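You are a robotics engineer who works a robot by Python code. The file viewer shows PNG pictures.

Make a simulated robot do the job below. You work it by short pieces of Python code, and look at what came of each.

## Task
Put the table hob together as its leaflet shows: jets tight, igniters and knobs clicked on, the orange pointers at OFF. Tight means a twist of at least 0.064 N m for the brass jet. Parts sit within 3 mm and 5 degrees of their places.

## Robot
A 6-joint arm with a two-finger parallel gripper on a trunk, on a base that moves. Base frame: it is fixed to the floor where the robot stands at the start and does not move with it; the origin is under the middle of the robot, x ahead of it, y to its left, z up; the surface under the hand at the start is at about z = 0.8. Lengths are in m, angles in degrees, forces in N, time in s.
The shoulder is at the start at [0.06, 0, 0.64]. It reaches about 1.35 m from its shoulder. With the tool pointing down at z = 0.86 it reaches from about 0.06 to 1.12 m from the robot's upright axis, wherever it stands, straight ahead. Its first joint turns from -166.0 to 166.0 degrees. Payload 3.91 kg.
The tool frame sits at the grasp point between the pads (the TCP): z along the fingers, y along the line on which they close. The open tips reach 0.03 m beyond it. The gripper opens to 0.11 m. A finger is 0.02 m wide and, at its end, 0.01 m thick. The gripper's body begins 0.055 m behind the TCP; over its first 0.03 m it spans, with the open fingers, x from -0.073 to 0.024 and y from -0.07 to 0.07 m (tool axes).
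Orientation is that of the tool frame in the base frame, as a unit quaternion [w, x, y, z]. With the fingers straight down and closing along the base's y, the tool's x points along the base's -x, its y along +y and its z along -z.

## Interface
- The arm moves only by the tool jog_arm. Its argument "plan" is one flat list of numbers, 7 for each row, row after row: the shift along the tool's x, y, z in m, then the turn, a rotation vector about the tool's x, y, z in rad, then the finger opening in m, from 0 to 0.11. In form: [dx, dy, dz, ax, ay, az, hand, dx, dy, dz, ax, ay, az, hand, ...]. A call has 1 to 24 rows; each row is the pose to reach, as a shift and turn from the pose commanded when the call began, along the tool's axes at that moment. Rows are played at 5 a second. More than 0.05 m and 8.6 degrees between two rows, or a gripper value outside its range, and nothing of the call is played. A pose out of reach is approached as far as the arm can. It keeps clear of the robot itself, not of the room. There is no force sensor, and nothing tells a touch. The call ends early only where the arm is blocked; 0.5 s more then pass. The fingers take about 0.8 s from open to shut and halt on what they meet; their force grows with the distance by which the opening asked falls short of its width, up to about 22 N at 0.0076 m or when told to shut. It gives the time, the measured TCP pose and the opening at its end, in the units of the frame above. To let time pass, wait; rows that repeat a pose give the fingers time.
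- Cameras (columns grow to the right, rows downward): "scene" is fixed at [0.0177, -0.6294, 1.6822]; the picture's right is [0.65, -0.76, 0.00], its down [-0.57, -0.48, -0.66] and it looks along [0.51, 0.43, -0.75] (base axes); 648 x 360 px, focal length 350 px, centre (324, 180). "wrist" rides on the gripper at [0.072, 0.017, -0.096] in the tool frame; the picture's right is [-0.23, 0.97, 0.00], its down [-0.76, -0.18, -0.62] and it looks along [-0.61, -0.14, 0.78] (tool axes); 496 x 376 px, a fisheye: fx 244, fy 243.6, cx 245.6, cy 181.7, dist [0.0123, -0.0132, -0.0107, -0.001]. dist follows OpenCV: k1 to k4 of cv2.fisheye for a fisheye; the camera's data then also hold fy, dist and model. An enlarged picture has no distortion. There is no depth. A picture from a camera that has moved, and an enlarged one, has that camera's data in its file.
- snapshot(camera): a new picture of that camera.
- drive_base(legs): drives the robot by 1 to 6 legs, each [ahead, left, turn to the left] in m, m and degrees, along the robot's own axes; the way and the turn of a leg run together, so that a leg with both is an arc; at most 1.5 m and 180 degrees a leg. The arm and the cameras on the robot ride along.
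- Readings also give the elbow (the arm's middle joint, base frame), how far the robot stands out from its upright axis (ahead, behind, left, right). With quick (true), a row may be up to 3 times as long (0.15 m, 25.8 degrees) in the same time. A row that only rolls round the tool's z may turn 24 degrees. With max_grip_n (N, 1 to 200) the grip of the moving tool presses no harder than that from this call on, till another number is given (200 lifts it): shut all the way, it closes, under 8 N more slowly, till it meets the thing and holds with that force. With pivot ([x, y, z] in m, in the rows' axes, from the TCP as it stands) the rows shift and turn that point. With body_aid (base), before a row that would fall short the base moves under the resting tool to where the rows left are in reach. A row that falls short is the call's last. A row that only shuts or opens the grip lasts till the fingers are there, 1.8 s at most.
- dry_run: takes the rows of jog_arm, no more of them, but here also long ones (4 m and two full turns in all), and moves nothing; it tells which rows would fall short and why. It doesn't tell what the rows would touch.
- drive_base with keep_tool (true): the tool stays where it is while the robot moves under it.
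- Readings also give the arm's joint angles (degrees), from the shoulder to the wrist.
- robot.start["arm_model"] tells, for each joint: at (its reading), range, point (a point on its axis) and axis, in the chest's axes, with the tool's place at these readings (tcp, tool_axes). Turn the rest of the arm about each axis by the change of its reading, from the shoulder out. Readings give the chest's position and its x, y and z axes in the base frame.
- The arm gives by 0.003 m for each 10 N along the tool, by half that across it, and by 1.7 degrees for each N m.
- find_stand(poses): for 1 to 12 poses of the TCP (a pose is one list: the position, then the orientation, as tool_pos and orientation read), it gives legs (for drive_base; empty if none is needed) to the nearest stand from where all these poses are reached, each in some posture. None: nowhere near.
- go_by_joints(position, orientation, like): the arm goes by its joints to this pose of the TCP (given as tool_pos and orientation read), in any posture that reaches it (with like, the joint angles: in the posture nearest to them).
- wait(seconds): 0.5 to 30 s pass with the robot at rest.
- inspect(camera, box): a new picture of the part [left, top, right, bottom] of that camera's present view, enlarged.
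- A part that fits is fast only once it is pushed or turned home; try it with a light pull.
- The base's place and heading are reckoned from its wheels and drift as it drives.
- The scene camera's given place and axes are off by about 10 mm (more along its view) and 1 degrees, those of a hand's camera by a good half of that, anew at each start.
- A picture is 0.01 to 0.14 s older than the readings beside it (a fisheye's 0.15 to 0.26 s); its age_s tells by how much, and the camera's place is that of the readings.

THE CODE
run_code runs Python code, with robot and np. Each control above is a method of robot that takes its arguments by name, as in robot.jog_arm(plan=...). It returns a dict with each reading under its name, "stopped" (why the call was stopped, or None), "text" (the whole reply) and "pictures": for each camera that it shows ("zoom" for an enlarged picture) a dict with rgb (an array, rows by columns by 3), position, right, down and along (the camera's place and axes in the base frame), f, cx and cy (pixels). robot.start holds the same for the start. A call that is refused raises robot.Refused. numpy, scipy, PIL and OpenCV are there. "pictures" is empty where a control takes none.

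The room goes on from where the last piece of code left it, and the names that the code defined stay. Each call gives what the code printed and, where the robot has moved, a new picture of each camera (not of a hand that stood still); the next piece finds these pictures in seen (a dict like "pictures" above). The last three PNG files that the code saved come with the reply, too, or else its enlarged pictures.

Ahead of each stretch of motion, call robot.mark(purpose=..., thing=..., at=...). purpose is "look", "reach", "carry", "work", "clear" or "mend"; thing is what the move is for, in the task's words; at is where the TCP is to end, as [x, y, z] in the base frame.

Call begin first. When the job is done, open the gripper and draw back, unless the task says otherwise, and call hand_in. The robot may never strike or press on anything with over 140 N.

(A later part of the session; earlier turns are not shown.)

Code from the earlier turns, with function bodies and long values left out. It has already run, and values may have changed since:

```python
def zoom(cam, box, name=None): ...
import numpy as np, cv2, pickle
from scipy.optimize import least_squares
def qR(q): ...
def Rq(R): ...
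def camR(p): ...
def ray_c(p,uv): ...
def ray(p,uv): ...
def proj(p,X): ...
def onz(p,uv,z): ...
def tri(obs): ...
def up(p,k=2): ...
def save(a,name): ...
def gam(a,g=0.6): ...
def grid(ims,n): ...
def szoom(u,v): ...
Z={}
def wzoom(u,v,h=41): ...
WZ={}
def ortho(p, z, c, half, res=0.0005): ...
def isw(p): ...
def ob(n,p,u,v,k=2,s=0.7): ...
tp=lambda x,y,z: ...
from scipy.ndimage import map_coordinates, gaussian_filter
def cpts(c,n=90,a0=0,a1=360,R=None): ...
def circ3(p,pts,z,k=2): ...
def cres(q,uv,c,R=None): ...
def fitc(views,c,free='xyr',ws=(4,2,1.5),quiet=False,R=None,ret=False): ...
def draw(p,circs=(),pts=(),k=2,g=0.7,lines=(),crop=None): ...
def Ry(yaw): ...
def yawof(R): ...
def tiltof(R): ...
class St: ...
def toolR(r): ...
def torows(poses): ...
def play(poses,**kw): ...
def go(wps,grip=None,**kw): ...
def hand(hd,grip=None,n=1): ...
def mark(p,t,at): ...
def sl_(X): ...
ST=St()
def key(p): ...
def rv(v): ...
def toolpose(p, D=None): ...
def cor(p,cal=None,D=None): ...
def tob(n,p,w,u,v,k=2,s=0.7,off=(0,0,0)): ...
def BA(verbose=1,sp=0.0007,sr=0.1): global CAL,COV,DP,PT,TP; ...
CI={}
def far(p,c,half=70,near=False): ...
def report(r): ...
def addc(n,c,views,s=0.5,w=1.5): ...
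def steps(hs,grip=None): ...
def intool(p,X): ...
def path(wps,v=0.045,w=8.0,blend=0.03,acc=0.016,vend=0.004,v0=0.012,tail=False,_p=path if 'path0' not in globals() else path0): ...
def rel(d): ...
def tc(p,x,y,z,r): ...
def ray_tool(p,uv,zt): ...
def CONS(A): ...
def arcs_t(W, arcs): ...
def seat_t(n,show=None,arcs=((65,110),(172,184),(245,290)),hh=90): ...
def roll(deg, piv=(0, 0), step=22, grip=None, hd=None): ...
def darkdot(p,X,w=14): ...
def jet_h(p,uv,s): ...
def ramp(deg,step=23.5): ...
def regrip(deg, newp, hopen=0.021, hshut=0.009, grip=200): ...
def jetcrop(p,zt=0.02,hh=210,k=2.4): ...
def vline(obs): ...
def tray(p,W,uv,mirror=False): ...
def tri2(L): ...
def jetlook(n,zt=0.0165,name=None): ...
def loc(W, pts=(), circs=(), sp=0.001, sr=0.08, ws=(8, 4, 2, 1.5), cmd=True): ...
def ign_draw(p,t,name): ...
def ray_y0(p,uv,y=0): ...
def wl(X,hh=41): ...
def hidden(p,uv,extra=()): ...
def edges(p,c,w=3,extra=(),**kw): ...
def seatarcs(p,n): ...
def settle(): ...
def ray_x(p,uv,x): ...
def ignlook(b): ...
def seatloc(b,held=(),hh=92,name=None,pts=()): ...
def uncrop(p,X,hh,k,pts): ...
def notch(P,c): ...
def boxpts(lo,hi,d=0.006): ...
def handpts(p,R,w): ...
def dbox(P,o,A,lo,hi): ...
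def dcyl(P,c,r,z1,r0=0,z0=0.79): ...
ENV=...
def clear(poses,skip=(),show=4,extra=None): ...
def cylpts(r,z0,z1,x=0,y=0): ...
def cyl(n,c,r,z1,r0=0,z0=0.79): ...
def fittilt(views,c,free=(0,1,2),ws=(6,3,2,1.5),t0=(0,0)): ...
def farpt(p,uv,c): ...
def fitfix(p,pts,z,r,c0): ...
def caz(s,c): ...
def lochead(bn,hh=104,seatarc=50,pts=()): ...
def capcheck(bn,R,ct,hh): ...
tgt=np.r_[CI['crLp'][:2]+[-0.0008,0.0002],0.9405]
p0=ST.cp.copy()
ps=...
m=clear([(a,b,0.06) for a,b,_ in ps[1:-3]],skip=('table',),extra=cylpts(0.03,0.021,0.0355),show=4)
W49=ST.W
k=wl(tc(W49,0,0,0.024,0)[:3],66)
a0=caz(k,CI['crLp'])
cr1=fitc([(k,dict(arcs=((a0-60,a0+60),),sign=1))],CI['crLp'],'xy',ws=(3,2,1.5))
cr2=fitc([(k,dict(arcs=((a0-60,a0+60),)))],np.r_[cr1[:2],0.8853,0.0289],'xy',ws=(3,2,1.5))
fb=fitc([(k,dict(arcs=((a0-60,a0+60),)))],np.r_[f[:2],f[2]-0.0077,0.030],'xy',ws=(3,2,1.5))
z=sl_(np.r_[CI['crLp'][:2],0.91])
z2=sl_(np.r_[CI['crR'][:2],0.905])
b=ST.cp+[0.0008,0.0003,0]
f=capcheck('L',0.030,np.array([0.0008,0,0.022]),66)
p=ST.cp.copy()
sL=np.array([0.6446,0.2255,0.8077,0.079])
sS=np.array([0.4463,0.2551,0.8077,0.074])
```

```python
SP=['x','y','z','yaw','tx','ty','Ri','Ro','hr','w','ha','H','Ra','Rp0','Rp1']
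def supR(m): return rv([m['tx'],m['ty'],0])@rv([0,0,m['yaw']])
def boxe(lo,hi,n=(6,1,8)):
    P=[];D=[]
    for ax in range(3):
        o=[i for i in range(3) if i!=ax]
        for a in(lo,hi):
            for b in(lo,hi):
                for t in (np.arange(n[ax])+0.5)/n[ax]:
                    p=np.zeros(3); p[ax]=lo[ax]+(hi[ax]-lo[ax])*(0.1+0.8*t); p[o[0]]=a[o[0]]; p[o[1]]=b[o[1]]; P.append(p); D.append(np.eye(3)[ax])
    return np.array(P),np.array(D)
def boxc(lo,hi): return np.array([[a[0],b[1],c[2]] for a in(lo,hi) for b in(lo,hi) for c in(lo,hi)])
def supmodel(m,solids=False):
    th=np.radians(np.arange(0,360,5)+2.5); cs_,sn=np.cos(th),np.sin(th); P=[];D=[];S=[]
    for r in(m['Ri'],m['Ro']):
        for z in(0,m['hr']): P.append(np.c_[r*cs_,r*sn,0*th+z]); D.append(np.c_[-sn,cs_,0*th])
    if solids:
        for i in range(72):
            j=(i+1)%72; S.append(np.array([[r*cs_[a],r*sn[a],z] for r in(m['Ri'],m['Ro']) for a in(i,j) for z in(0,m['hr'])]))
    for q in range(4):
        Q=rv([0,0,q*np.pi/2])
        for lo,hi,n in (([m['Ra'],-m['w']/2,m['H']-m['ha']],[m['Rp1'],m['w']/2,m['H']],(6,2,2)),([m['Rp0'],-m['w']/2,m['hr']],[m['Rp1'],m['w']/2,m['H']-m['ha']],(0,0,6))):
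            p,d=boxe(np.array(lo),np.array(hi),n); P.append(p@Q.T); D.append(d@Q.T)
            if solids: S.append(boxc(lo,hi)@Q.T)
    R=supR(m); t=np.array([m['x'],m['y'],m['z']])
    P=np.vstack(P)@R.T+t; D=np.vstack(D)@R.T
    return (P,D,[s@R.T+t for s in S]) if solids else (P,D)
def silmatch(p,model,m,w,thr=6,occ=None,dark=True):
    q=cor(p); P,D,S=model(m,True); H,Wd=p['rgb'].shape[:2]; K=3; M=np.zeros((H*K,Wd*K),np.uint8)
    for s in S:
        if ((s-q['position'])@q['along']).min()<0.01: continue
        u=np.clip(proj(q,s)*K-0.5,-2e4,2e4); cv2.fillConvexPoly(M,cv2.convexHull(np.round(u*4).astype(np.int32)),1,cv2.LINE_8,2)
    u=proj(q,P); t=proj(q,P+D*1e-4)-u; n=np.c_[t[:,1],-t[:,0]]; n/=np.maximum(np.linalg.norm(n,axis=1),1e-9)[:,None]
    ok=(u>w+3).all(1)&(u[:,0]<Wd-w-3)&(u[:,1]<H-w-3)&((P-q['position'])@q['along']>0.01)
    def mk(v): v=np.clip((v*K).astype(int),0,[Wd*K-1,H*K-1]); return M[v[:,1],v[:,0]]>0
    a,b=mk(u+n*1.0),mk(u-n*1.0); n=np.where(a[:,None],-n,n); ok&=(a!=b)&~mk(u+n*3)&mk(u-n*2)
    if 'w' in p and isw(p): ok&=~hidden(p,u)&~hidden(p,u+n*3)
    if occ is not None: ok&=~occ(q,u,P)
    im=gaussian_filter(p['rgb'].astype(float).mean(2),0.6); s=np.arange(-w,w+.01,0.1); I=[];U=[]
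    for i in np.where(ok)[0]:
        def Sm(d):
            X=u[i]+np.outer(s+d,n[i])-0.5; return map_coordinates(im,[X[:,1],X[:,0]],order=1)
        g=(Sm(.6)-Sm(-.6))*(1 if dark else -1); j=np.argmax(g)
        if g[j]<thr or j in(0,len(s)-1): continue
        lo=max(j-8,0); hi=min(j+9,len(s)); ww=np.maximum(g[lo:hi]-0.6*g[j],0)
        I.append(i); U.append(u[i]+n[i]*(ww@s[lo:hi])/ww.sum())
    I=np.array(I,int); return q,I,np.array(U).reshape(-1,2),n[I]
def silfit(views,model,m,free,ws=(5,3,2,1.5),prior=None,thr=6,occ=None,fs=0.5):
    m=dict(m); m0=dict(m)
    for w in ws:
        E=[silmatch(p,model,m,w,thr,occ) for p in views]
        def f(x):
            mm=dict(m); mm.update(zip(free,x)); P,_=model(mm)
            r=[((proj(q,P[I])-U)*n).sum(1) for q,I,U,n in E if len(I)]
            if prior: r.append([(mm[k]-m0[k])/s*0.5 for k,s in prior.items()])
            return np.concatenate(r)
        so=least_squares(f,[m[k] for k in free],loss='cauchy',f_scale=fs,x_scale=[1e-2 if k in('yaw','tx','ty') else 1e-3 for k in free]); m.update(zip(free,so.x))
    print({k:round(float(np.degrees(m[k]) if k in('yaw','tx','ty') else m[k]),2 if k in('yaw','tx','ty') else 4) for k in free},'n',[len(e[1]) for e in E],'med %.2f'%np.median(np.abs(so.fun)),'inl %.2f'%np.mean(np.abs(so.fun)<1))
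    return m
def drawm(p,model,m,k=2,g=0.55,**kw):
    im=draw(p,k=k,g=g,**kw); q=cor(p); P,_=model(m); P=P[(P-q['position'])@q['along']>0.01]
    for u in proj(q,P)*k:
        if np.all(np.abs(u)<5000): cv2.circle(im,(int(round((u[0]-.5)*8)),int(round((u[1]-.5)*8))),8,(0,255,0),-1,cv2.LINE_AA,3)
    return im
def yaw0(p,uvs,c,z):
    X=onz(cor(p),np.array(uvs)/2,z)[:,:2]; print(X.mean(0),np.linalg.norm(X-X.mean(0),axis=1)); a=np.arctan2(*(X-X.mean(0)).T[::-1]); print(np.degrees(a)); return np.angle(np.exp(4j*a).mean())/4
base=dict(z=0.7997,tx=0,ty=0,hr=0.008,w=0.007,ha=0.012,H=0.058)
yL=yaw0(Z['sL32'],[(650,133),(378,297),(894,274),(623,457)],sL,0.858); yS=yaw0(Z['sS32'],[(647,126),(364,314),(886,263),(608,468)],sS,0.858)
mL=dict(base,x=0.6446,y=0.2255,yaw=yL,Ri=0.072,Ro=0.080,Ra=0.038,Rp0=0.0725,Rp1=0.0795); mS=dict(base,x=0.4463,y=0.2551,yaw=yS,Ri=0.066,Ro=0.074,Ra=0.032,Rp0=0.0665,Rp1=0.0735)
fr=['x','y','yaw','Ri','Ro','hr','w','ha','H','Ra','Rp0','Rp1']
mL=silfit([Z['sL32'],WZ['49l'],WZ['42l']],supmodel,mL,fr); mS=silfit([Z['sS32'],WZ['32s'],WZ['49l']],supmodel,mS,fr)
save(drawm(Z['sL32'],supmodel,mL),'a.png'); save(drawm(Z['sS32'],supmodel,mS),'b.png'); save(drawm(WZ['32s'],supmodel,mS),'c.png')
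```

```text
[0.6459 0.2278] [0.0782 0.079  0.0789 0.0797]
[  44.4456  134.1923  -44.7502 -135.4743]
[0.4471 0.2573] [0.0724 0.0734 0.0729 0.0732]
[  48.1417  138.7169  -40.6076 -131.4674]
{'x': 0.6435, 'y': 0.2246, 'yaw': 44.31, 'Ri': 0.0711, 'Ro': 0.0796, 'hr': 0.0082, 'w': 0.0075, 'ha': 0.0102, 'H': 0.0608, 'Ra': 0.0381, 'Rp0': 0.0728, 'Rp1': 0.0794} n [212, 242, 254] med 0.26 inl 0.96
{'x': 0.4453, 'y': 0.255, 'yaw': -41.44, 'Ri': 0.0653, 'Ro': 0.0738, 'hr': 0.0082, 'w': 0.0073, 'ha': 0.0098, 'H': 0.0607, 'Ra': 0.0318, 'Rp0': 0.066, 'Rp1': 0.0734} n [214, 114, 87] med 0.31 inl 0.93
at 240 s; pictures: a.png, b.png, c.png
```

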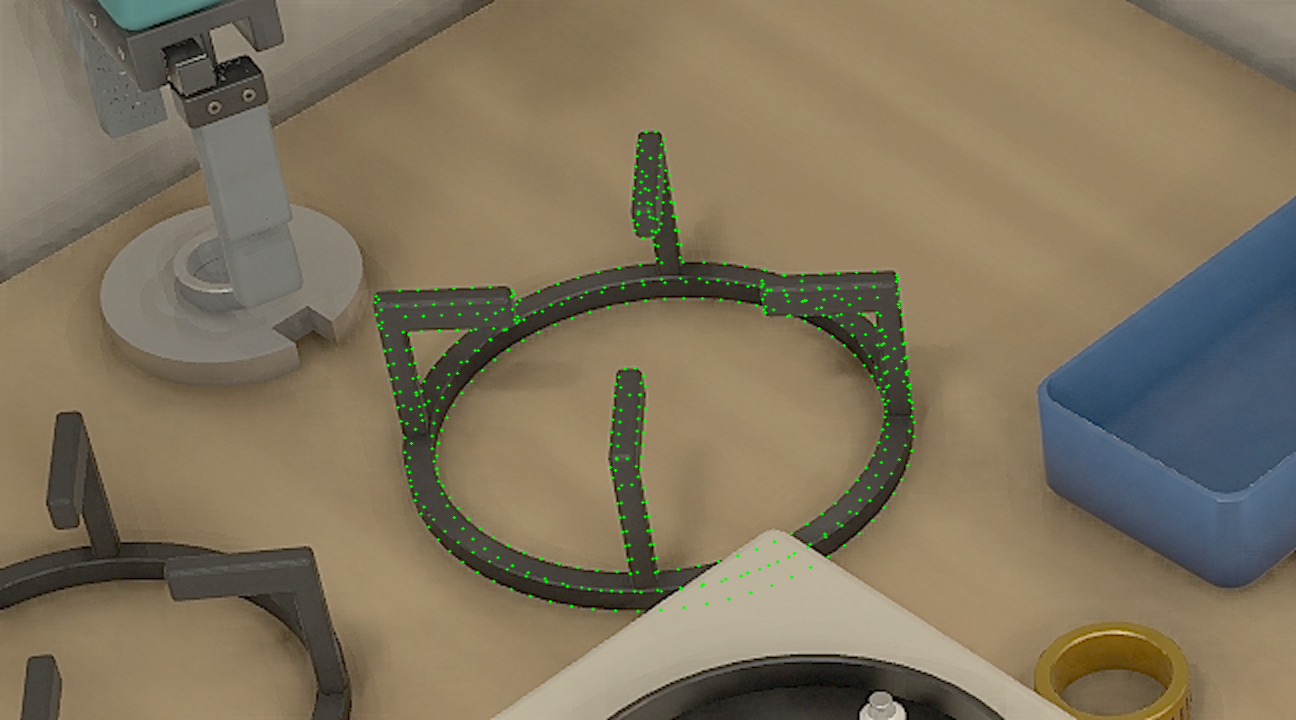

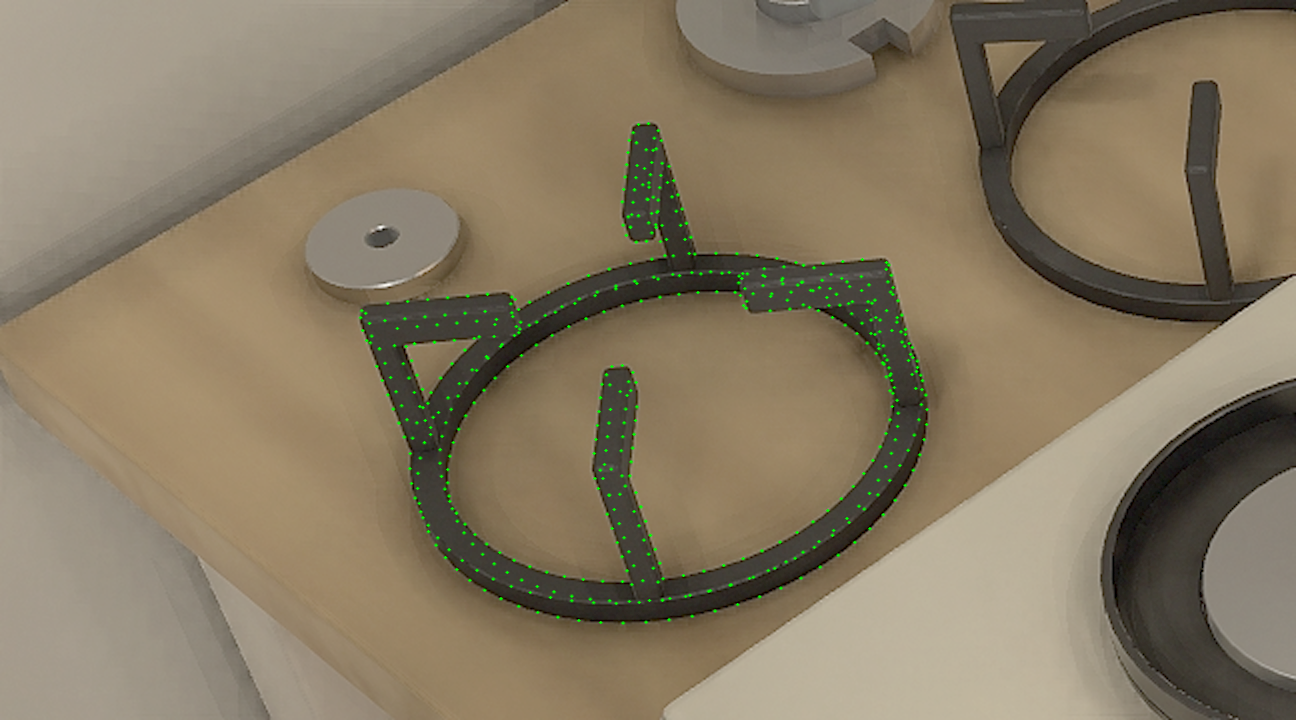

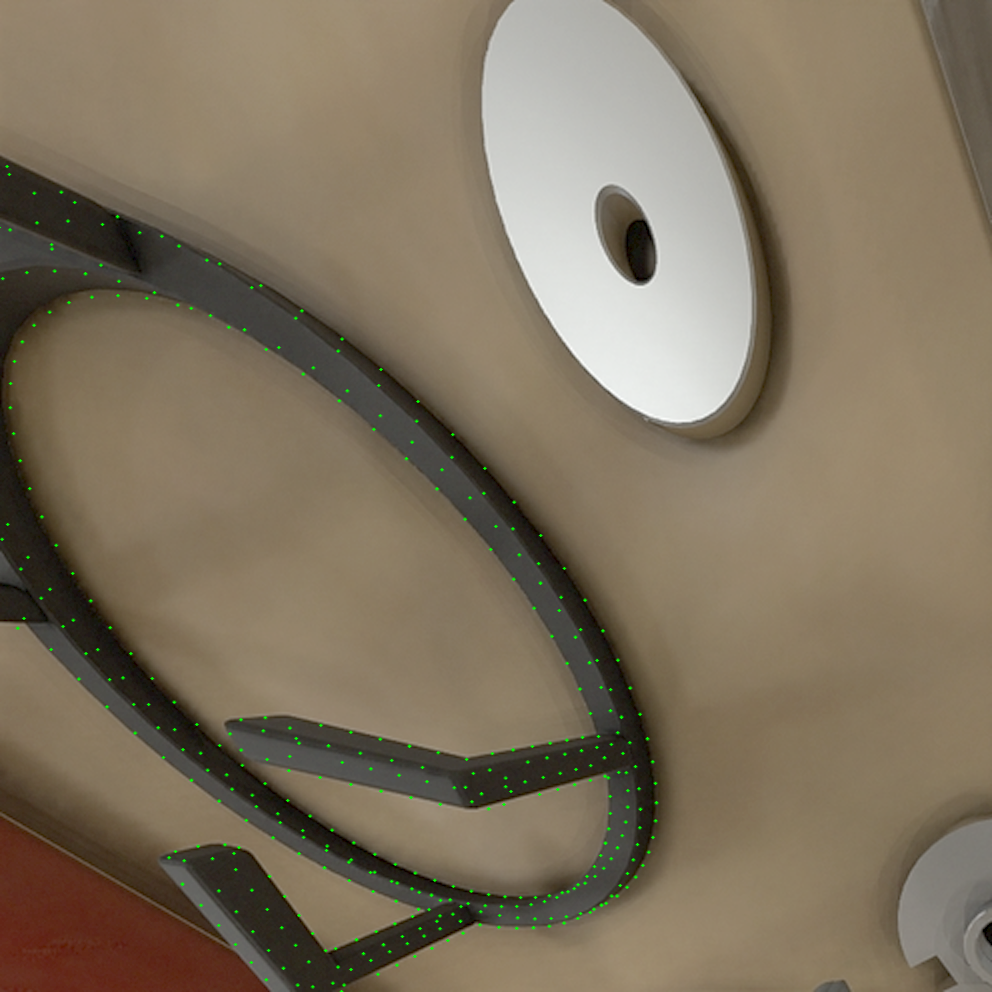

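```python
mL.update(Ri=0.0714,Ro=0.0796,hr=0.008,w=0.0074,ha=0.010,H=0.0608,Ra=0.038,Rp0=0.0724,Rp1=0.0794)
mS.update(Ri=0.0654,Ro=0.0736,hr=0.008,w=0.0074,ha=0.010,H=0.0608,Ra=0.032,Rp0=0.0664,Rp1=0.0734,yaw=mS['yaw']+np.pi/2)
def suppose(m,z=0.8755):
    a=m['yaw']; r=m['Ra']+0.0108; return np.array([m['x']+r*np.cos(a),m['y']+r*np.sin(a),z]),np.degrees(a)
g,ya=suppose(mL); print(g,ya)
mark('reach','large pan support',g)
ps=path([(p+[0,0,0.03],None,0.070),([0.60,0.15,0.962],25,0.028),(g+[-0.003,-0.004,0.055],ya,0.028),(g+[0,0,0.022],ya,0.028),(g,ya,0.028,0.014)],v=0.045,w=8,blend=0.035,tail=True)
print(len(ps)); m=clear(ps[2:],skip=('table','supL'),show=5)
assert m>0.012
play(ps); settle()
W50=ST.W; s=wl(np.array([mL['x'],mL['y'],0.82]),150); k=wl(g-[0,0,0.02],50)
m2=silfit([s,k],supmodel,mL,['x','y','yaw','z'],ws=(8,5,3,2))
print(intool(W50,[m2['x'],m2['y'],m2['z']]), yawof(toolpose(W50)[1]))
save(drawm(s,supmodel,m2),'a.png'); save(drawm(k,supmodel,m2),'b.png')
```

```text
[0.6784 0.2587 0.8755] 44.31379208394774
14
fingers-capL 21 mm @0; fingers-crL 30 mm @0; fingers-ignL 38 mm @0; fingers-hubL 39 mm @0; fingers-tubeL 43 mm @0
t 243.5 cam-pos [0.6777 0.2599 0.875 ] -cmd [-0.7  1.2 -0.5] read-cmd [-0.6  1.7 -0.1] yaw 44.20 rot err [-0.06 -0.03 -0.11] w 0.0285 j7 -21.2 stopped None
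t 244.0 cam-pos [0.6778 0.2599 0.8749] -cmd [-0.6  1.2 -0.6] read-cmd [-0.6  1.6 -0.2] yaw 44.20 rot err [-0.07 -0.02 -0.11] w 0.0285 j7 -21.2 stopped None
{'x': 0.6421, 'y': 0.2267, 'yaw': 44.34, 'z': 0.8} n [140, 15] med 0.28 inl 0.90
[0.0487 0.0011 0.0749] 44.20020555287055
at 244 s; pictures: scene, wrist, a.png, b.png
```

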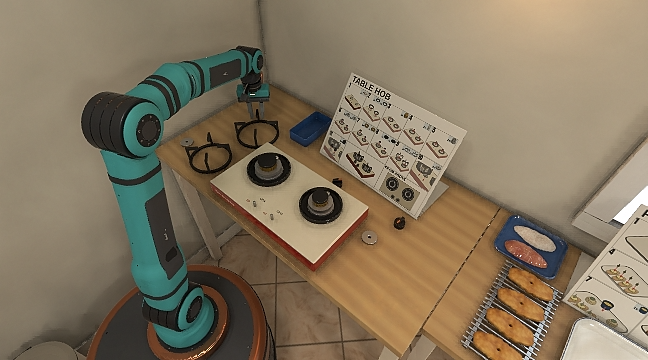

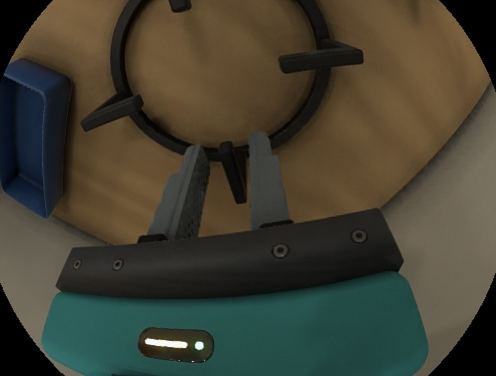

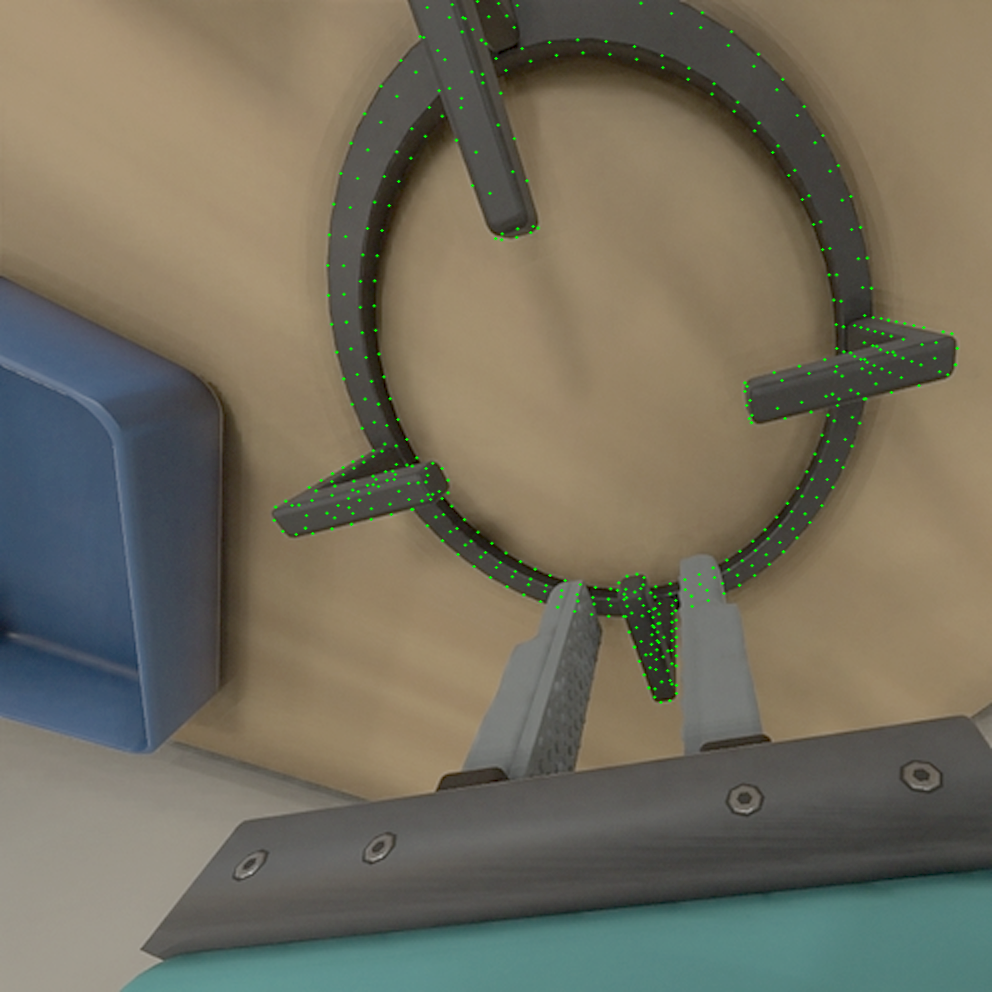

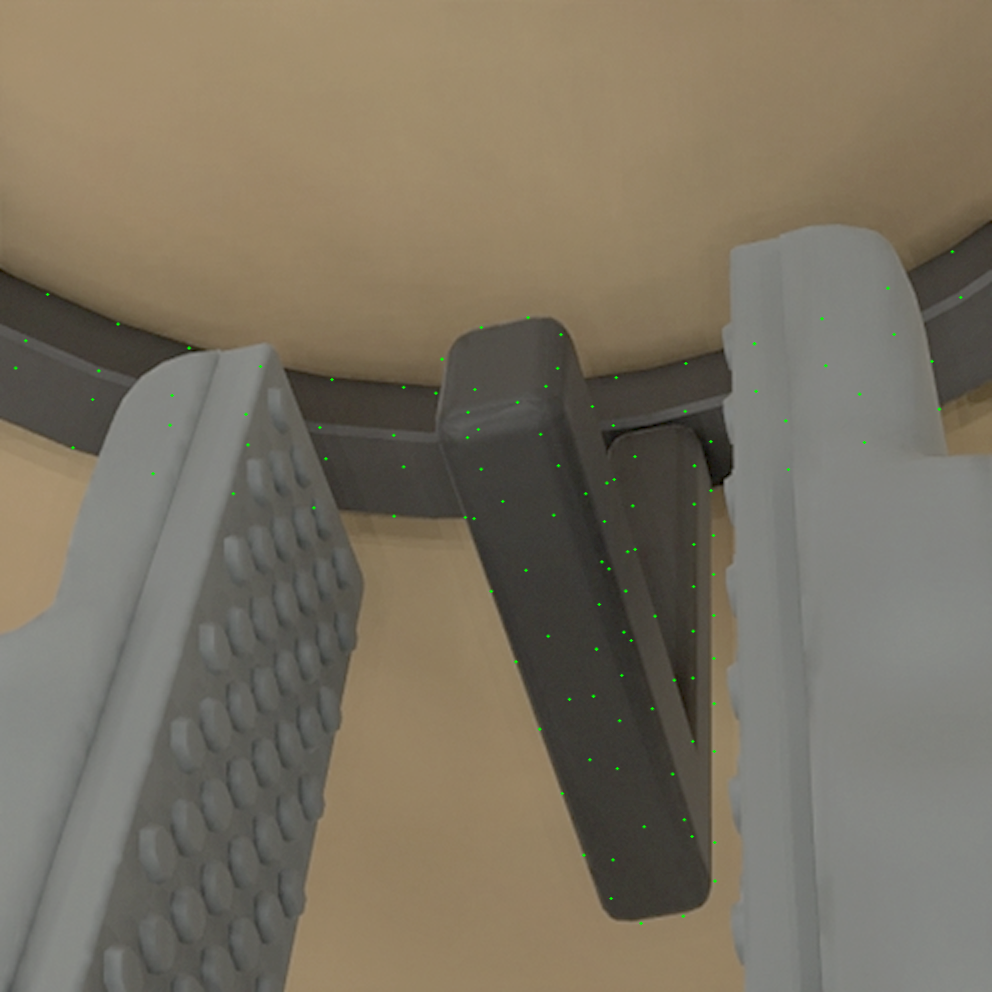

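```python
p=rel([0,0.0010,0])
play([(p,ST.cR,0.011),(p,ST.cR,0.0068),(p,ST.cR,0.0034),(p,ST.cR,0.0)]); print(ST.w)
mark('carry','large pan support',[0.5032+0.0349,0.0096+0.0341,0.9353])
go([(p+[0,0,0.022],None,None,0.01)],v0=0.004)
W51=ST.W; s=wl(np.array([mL['x'],mL['y'],0.84]),150); k=wl(ST.cp-[0,0,0.02],50)
T,R=toolpose(W51); c=T+R@[0.0487,0,0.0749]
m3=silfit([s,k],supmodel,dict(mL,x=c[0],y=c[1],z=c[2]),['x','y','yaw','z','tx','ty'],ws=(12,8,5,3,2))
print(intool(W51,[m3['x'],m3['y'],m3['z']]))
z=sl_(np.array([mL['x'],mL['y'],0.85]))
save(drawm(s,supmodel,m3),'a.png'); save(drawm(z,supmodel,m3),'b.png')
```

```text
t 245.0 cam-pos [0.678  0.2602 0.8745] -cmd [ 0.3  0.7 -1. ] read-cmd [ 0.2  1.2 -0.6] yaw 44.17 rot err [-0.13  0.07 -0.15] w 0.0077 j7 -21.2 stopped None
0.0077
t 246.1 cam-pos [0.6774 0.2594 0.8981] -cmd [-0.3 -0.   0.6] read-cmd [ 0.3 -0.1  0.3] yaw 44.15 rot err [ 0.09 -0.18 -0.17] w 0.0077 j7 -21.2 stopped None
{'x': 0.649, 'y': 0.232, 'yaw': 43.97, 'z': 0.8163, 'tx': 6.24, 'ty': -6.48} n [166, 10] med 0.28 inl 0.95
[0.0398 0.0003 0.0816]
at 246 s; pictures: scene, wrist, a.png, b.png
```

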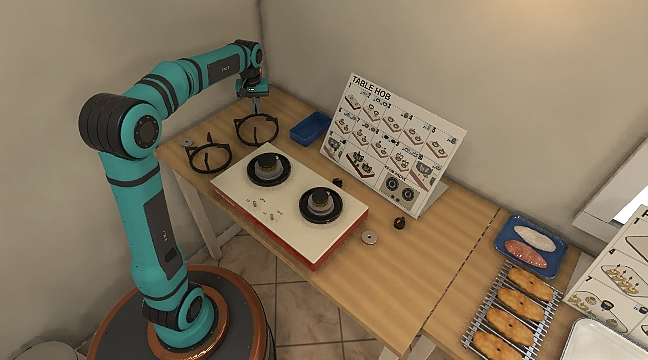

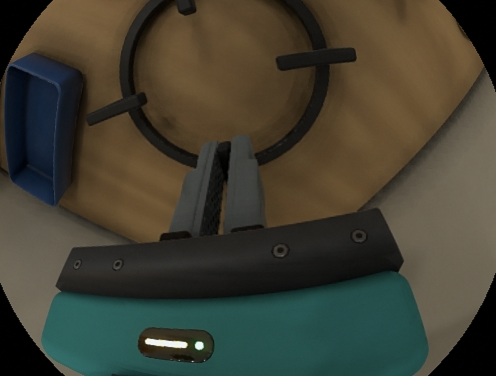

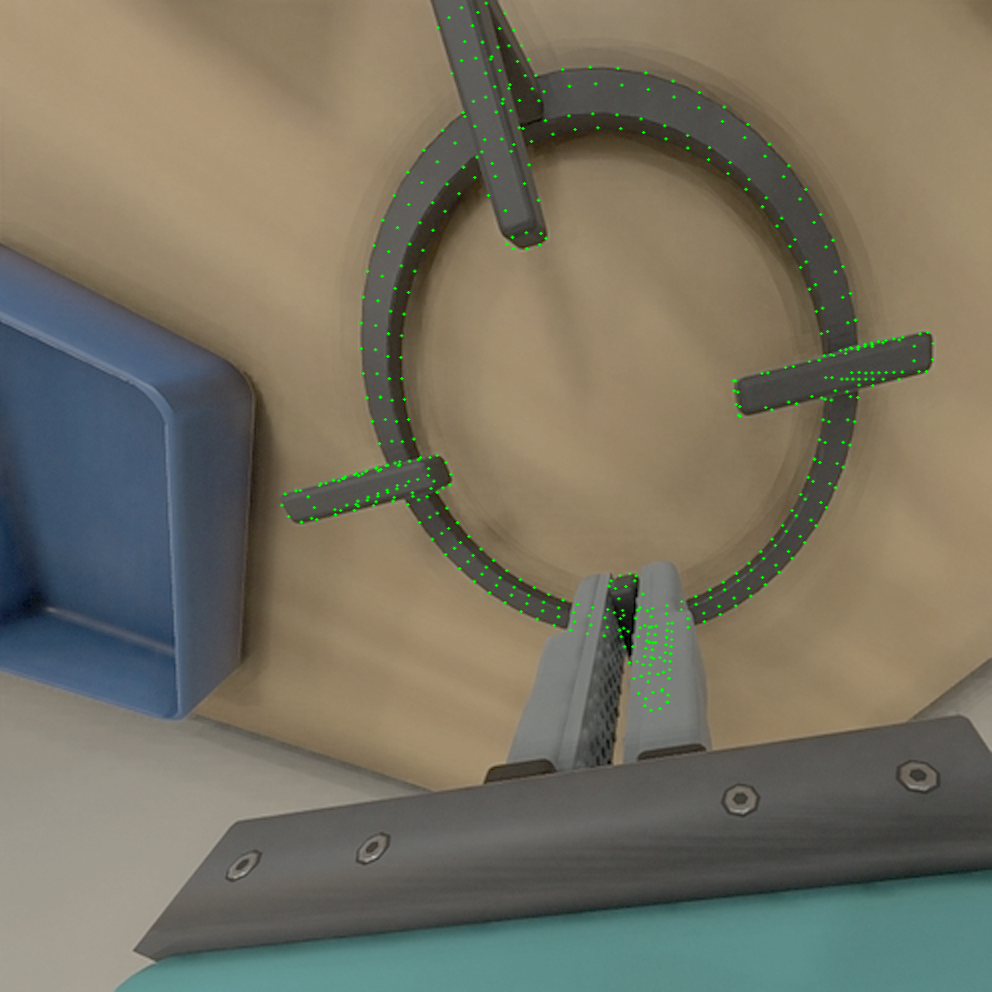

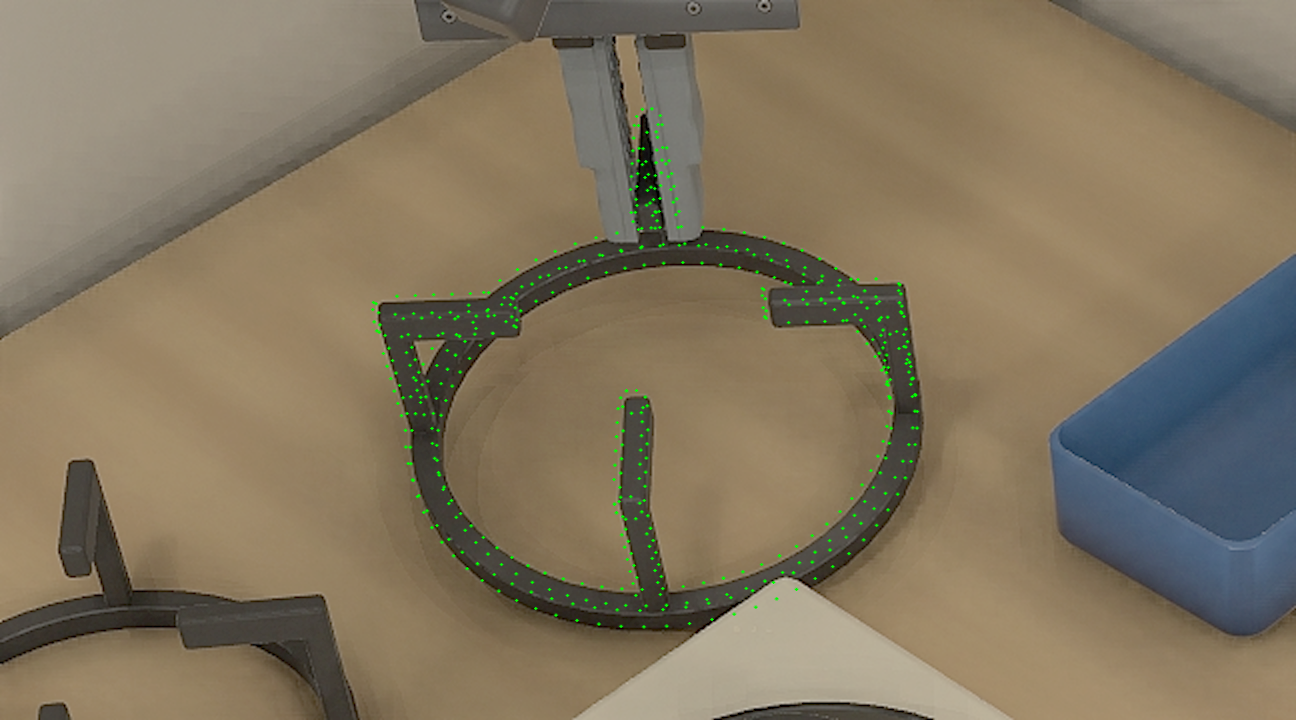

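```python
mark('mend','large pan support',p)
go([(p+[0,0,0.0003],None,None,0.008)],v0=0.004,vend=0.002,tail=True)
hand(0.024)
W52=ST.W; s=wl(np.array([mL['x'],mL['y'],0.82]),150); z=sl_(np.array([mL['x'],mL['y'],0.83]))
m4=silfit([s],supmodel,m2,['x','y','yaw','z','tx','ty'],ws=(8,5,3,2)); print(intool(W52,[m4['x'],m4['y'],m4['z']]))
m5=silfit([z],supmodel,mL,['x','y','yaw'],ws=(8,5,3,2))
save(drawm(z,supmodel,m5),'b.png')
```

```text
t 247.1 cam-pos [0.6767 0.2581 0.8769] -cmd [-1.  -1.3  1.1] read-cmd [-2.3  0.2  0.3] yaw 44.22 rot err [-0.38  0.24 -0.1 ] w 0.0077 j7 -21.1 stopped None
t 247.7 cam-pos [0.6768 0.26   0.8761] -cmd [-0.9  0.6  0.3] read-cmd [-2.3  0.3  0.8] yaw 44.06 rot err [-0.16  0.06 -0.25] w 0.024 j7 -21.1 stopped None
{'x': 0.6417, 'y': 0.2263, 'yaw': 43.92, 'z': 0.7998, 'tx': 0.03, 'ty': -0.11} n [138] med 0.26 inl 0.92
[0.0484 0.0003 0.0764]
{'x': 0.6425, 'y': 0.225, 'yaw': 44.05} n [210] med 0.22 inl 0.97
at 248 s; pictures: scene, wrist, b.png
```

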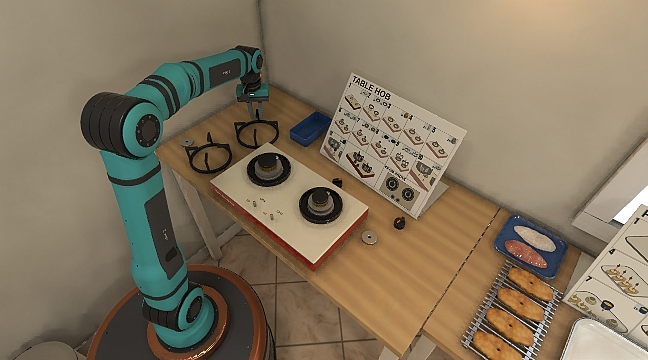

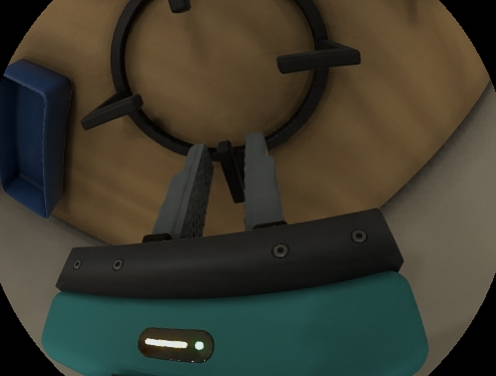

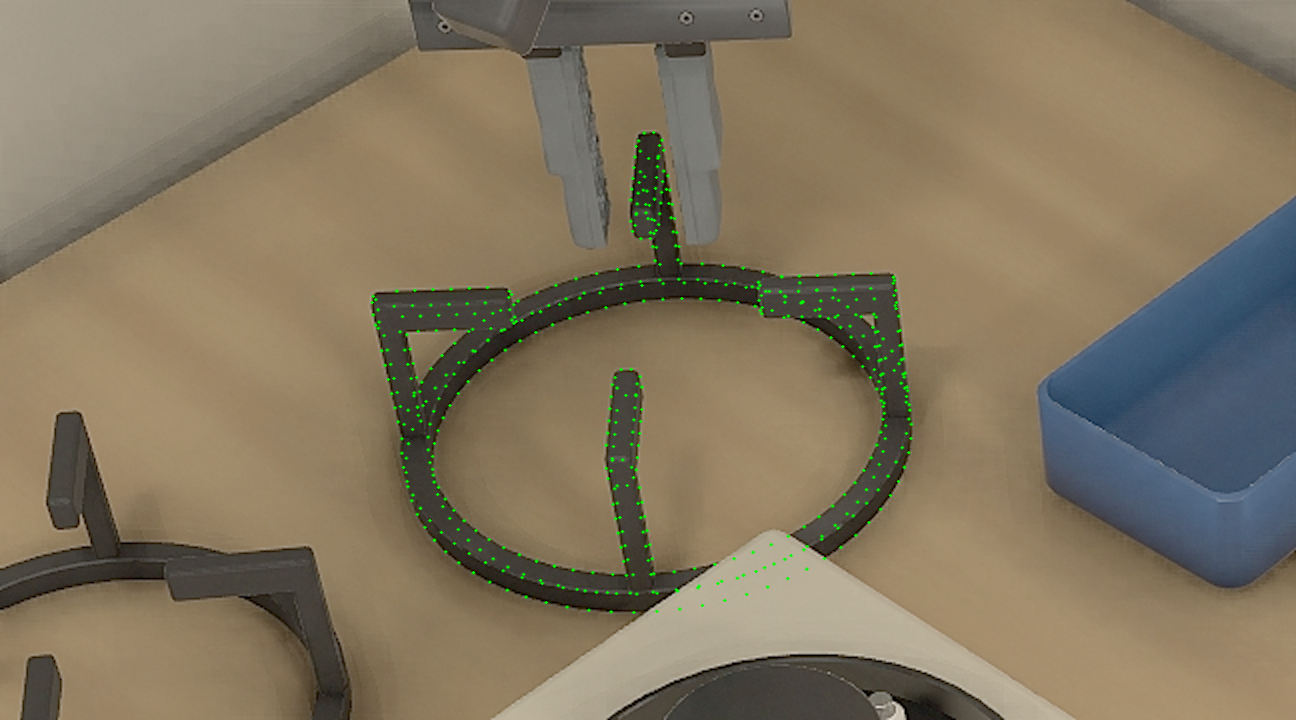

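```python
p0=ST.cp.copy(); g=rel([0.0484,0.0003-0.0587,0]); g[2]=0.8810; print(g)
mark('mend','large pan support',g)
go([(p0+[0,0,0.030],None,0.024),(g+[0,0,0.028],44.1,0.058),(g,44.1,0.058,0.012)],v=0.03,blend=0.012,tail=True); settle()
W53=ST.W; s=wl(np.array([m4['x'],m4['y'],0.82]),150); k=wl(g-[0,0,0.025],70)
m6=silfit([s,k],supmodel,m4,['x','y','yaw','z'],ws=(8,5,3,2)); print(intool(W53,[m6['x'],m6['y'],m6['z']]), yawof(toolpose(W53)[1]))
save(drawm(s,supmodel,m6),'a.png'); save(drawm(k,supmodel,m6),'b.png')
```

```text
[0.6839 0.1838 0.881 ]
t 249.6 cam-pos [0.6841 0.1846 0.8806] -cmd [ 0.3  0.8 -0.4] read-cmd [-0.4  1.4 -0.7] yaw 44.24 rot err [-0.14  0.18  0.14] w 0.0575 j7 -27.5 stopped None
t 250.1 cam-pos [0.6841 0.1846 0.8807] -cmd [ 0.2  0.8 -0.3] read-cmd [-0.4  1.4 -0.5] yaw 44.24 rot err [-0.14  0.15  0.14] w 0.0575 j7 -27.4 stopped None
{'x': 0.6419, 'y': 0.2257, 'yaw': 44.09, 'z': 0.7997} n [177, 46] med 0.31 inl 0.87
[0.0013 0.0589 0.0811] 44.23528284466912
at 250 s; pictures: scene, wrist, a.png, b.png
```

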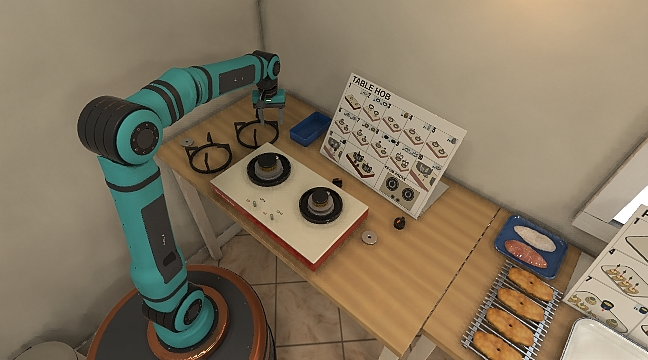

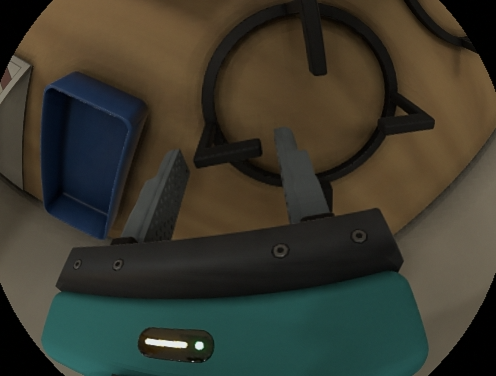

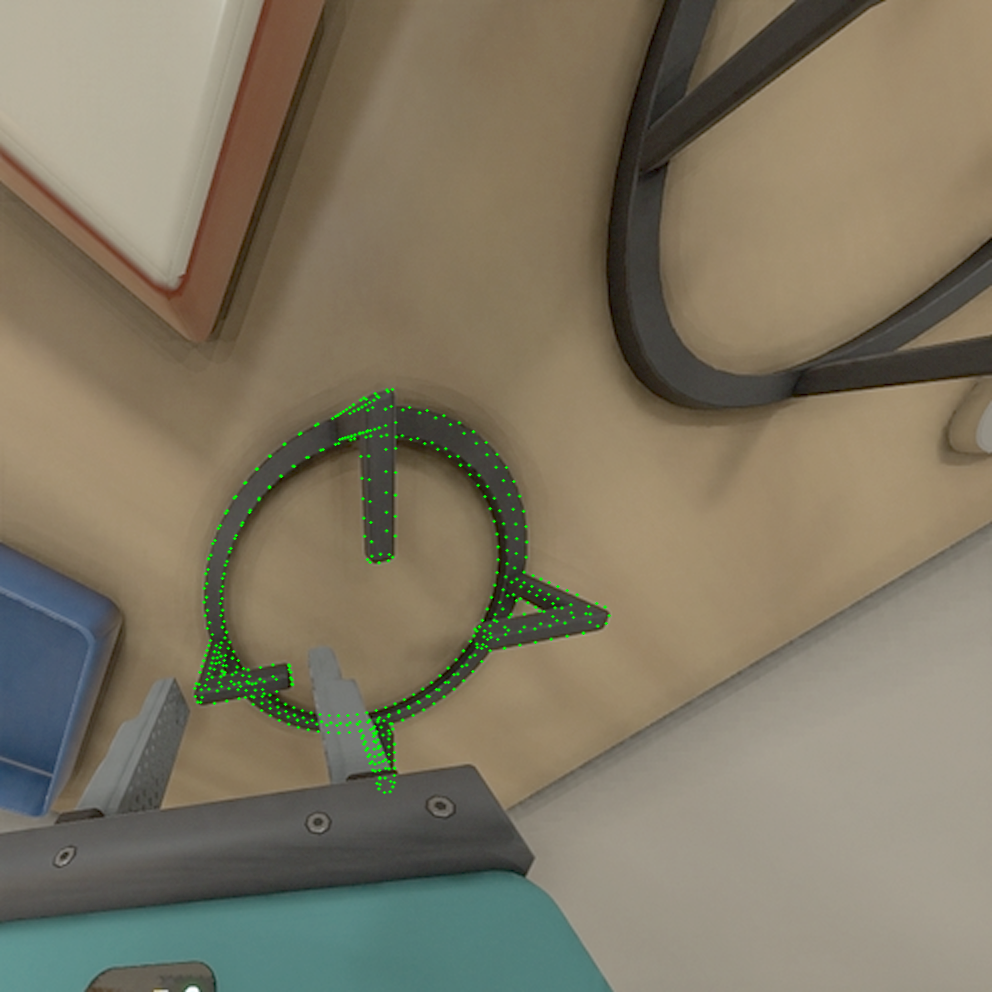

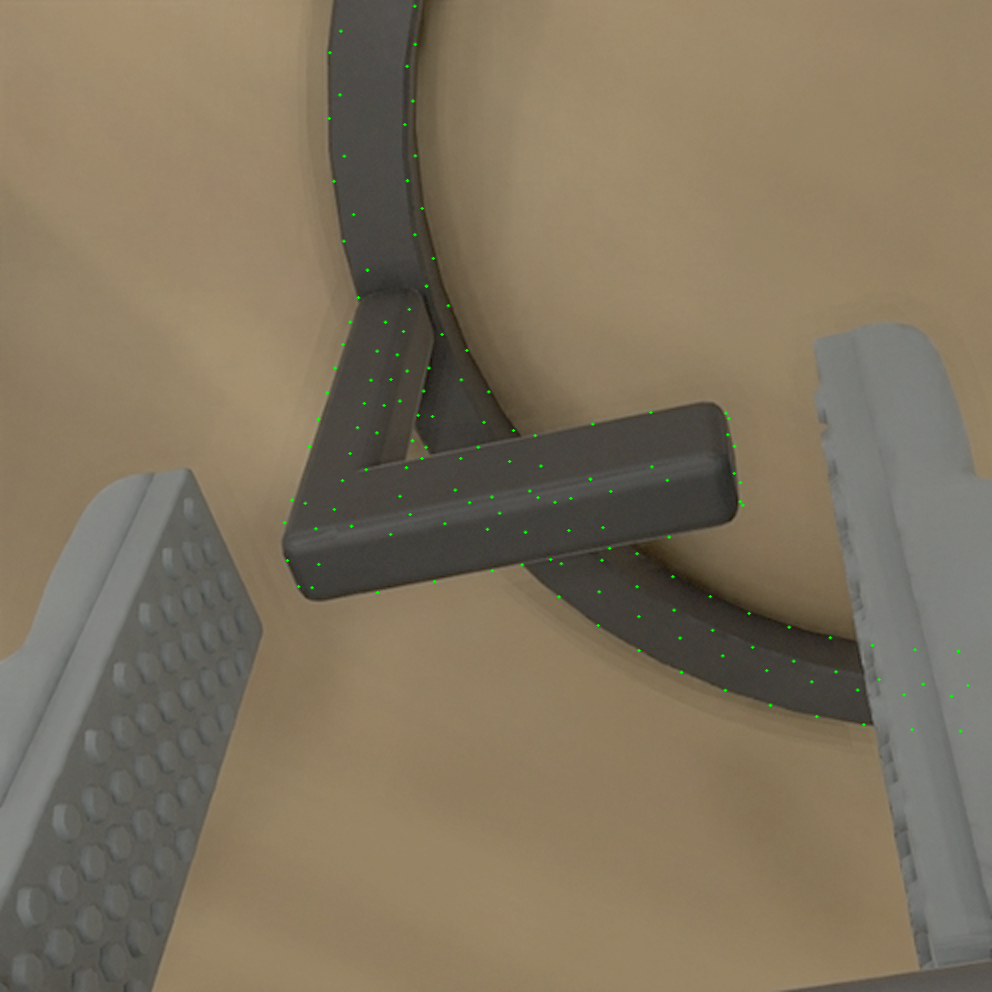

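```python
p=ST.cp.copy()
play([(p,ST.cR,0.040),(p,ST.cR,0.032)]); print(ST.w)
mark('carry','large pan support',[0.5032+0.041,0.0096-0.042,0.9408])
go([(p+[0,0,0.022],None,None,0.01)],v0=0.004); settle()
def heldsup(m,ct,hh=110,tilt=(0,0),ws=(12,8,5,3,2),yawoff=0):
    W=ST.W; T,R=toolpose(W); c=T+R@ct; s=wl(c+[0,0,0.02],hh); k=wl(T-[0,0,0.025],70)
    mm=silfit([s,k],supmodel,dict(m,x=c[0],y=c[1],z=c[2],tx=tilt[0],ty=tilt[1],yaw=np.radians(yawof(R)+yawoff)),['x','y','yaw','z','tx','ty'],ws=ws)
    print('in tool',intool(W,[mm['x'],mm['y'],mm['z']]),'normal in tool',np.degrees(R.T@supR(mm)[:,2])[:2]); return mm,s,k
m7,s,k=heldsup(mL,np.array([0.0013,0.0587,0.0811]))
z=sl_(np.array([mL['x'],mL['y'],0.85]))
save(drawm(s,supmodel,m7),'a.png'); save(drawm(z,supmodel,m7),'b.png')
```

```text
t 250.8 cam-pos [0.6843 0.1846 0.8813] -cmd [0.4 0.8 0.3] read-cmd [-0.4  1.3 -0.6] yaw 44.28 rot err [-0.06 -0.09  0.18] w 0.0419 j7 -27.5 stopped None
0.0419
t 252.0 cam-pos [0.6837 0.1842 0.9048] -cmd [-0.2  0.4  1.8] read-cmd [0.  1.8 0.8] yaw 44.20 rot err [-0.01 -0.01  0.1 ] w 0.0419 j7 -27.5 stopped None
t 252.5 cam-pos [0.6839 0.1843 0.9047] -cmd [0.  0.5 1.7] read-cmd [0.1 1.9 0.8] yaw 44.18 rot err [0.12 0.12 0.08] w 0.0419 j7 -27.6 stopped None
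{'x': 0.6414, 'y': 0.2259, 'yaw': 44.07, 'z': 0.8236, 'tx': 0.27, 'ty': 0.2} n [191, 36] med 0.45 inl 0.85
in tool [0.0014 0.0592 0.0813] normal in tool [ 0.0523 -0.1606]
at 252 s; pictures: scene, wrist, a.png, b.png
```

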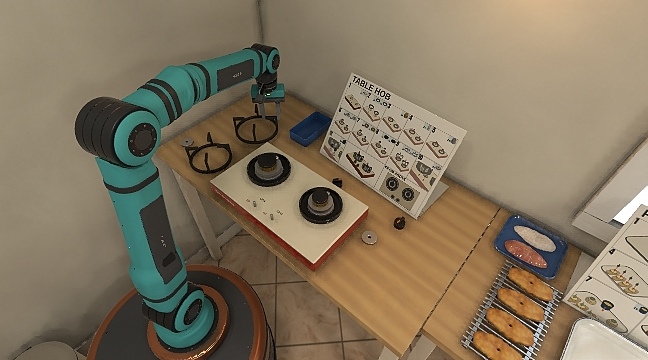

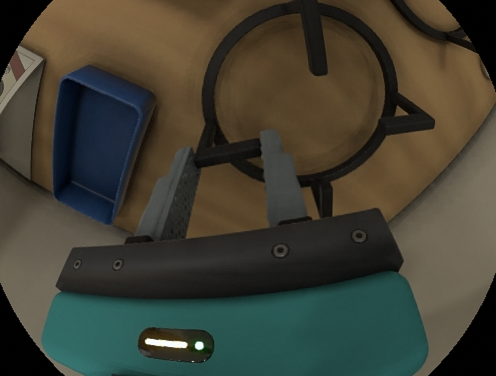

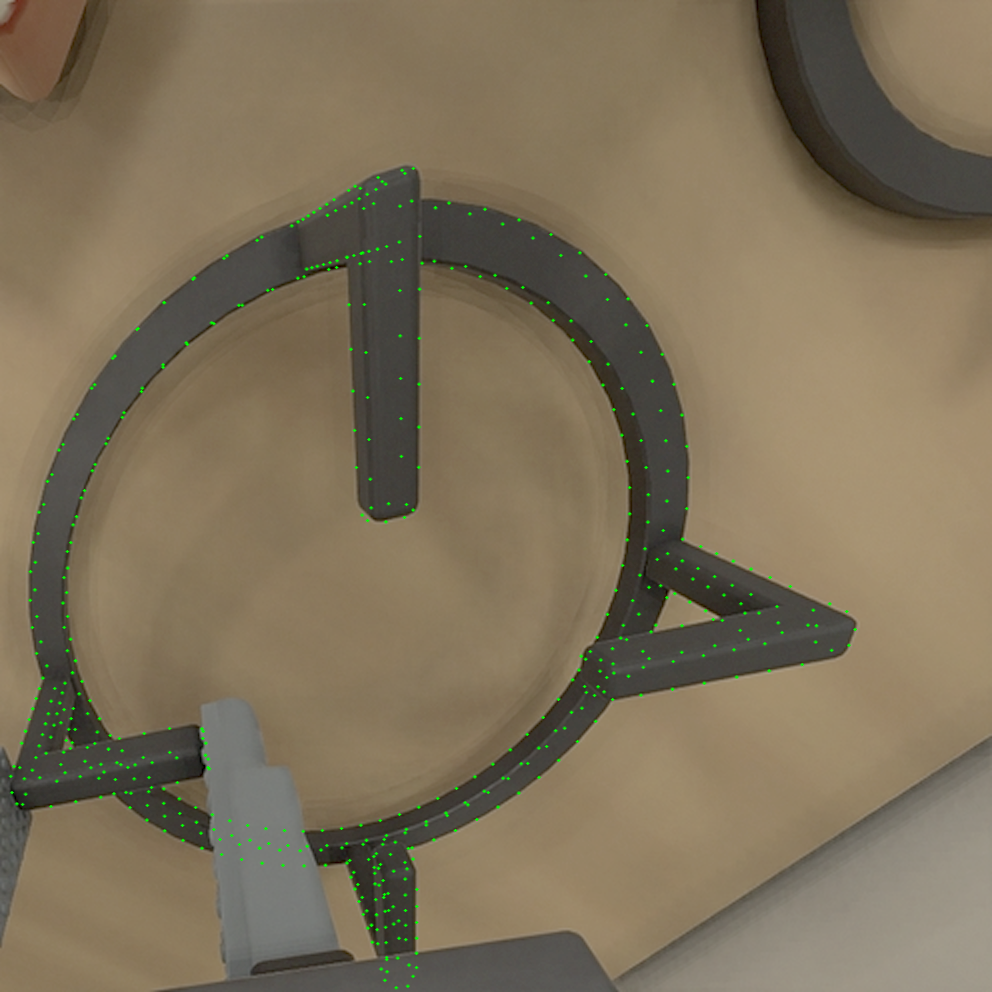

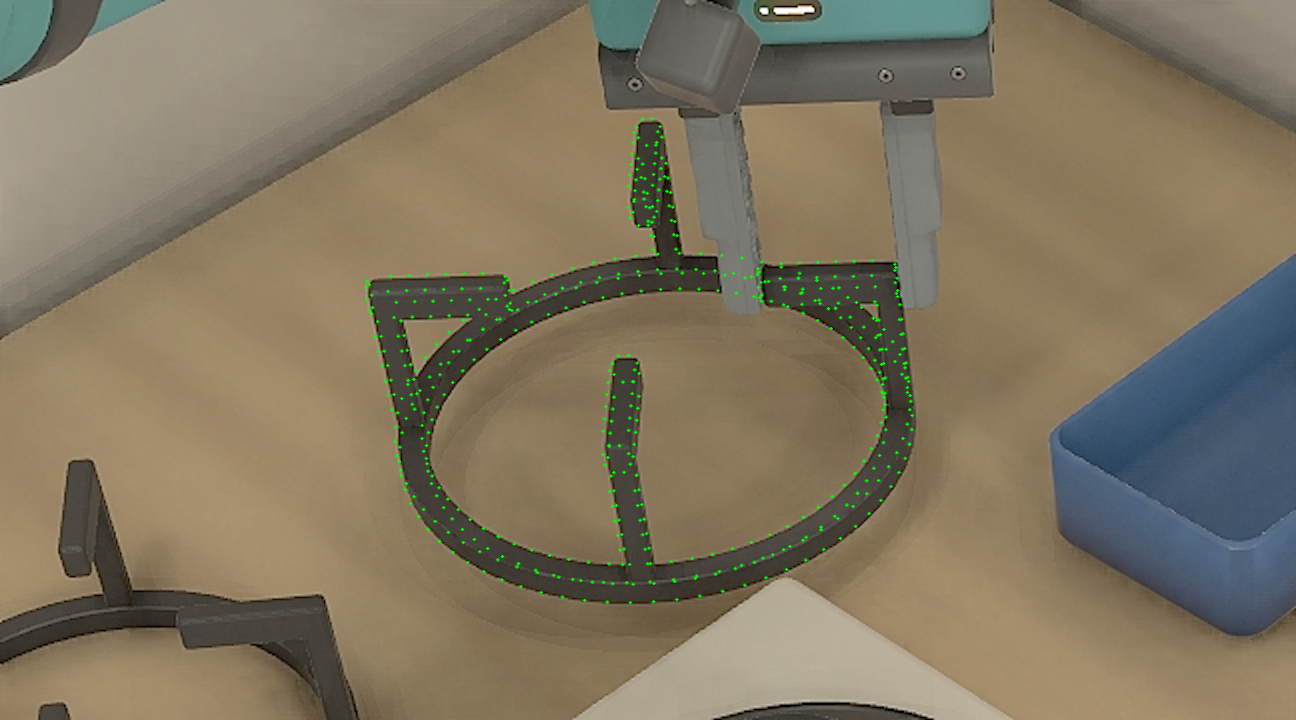

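```python
ENV.pop('supL')
ctL=np.array([0.0014,0.0592,0.0813]); Rt=Ry(44.35)
cT=np.array([0.5034,0.0095]); tgt=np.r_[cT-(Rt@ctL)[:2]+[-0.0005,0],0.9595]
mark('carry','large pan support',[tgt[0],tgt[1],0.9408])
p0=ST.cp.copy()
ps=path([(np.r_[p0[:2],0.985],None,None),(np.r_[0.45*p0[:2]+0.55*tgt[:2],1.018],44.35,None),(np.r_[tgt[:2],1.016],44.35,None),(tgt,44.35,None,0.018)],v=0.033,acc=0.010,blend=0.03,tail=True)
def supheld(m,ct):
    P,_=supmodel(dict(m,x=0,y=0,z=0,yaw=0,tx=0,ty=0)); return P*[1,1,-1]+ct
print(len(ps)); m=clear([(a,b,0.042) for a,b,_ in ps[:-2]],skip=('table',),extra=supheld(mL,ctL),show=5)
assert m>0.008
play(ps); settle()
W54=ST.W; sh=wl(CI['headL'][:3],100); a0=caz(sh,CI['headL']); print(a0)
save(draw(sh,[CI['headL'],CI['trL'],CI['seatL'],np.r_[0.5035,0.0097,0.9085,0.0298]]),'a.png')
z=sl_(np.r_[cT,0.89]); save(draw(z,[CI['headL'],CI['trL']]),'b.png')
```

```text
16
held-ringL 11 mm @13; held-capL 25 mm @8; held-hob 26 mm @13; fingers-capL 26 mm @13; held-ignL 29 mm @13
t 256.5 cam-pos [ 0.5433 -0.0325  0.9593] -cmd [-2.  -0.6 -0.2] read-cmd [-2.1 -0.   0. ] yaw 44.18 rot err [ 0.03  0.11 -0.17] w 0.0419 j7 -48.0 stopped None
t 257.0 cam-pos [ 0.5433 -0.0322  0.9593] -cmd [-2.  -0.4 -0.2] read-cmd [-2.   0.2  0. ] yaw 44.18 rot err [ 0.05  0.11 -0.17] w 0.0419 j7 -47.9 stopped None
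-114.04643289972246
at 257 s; pictures: scene, wrist, a.png, b.png
```

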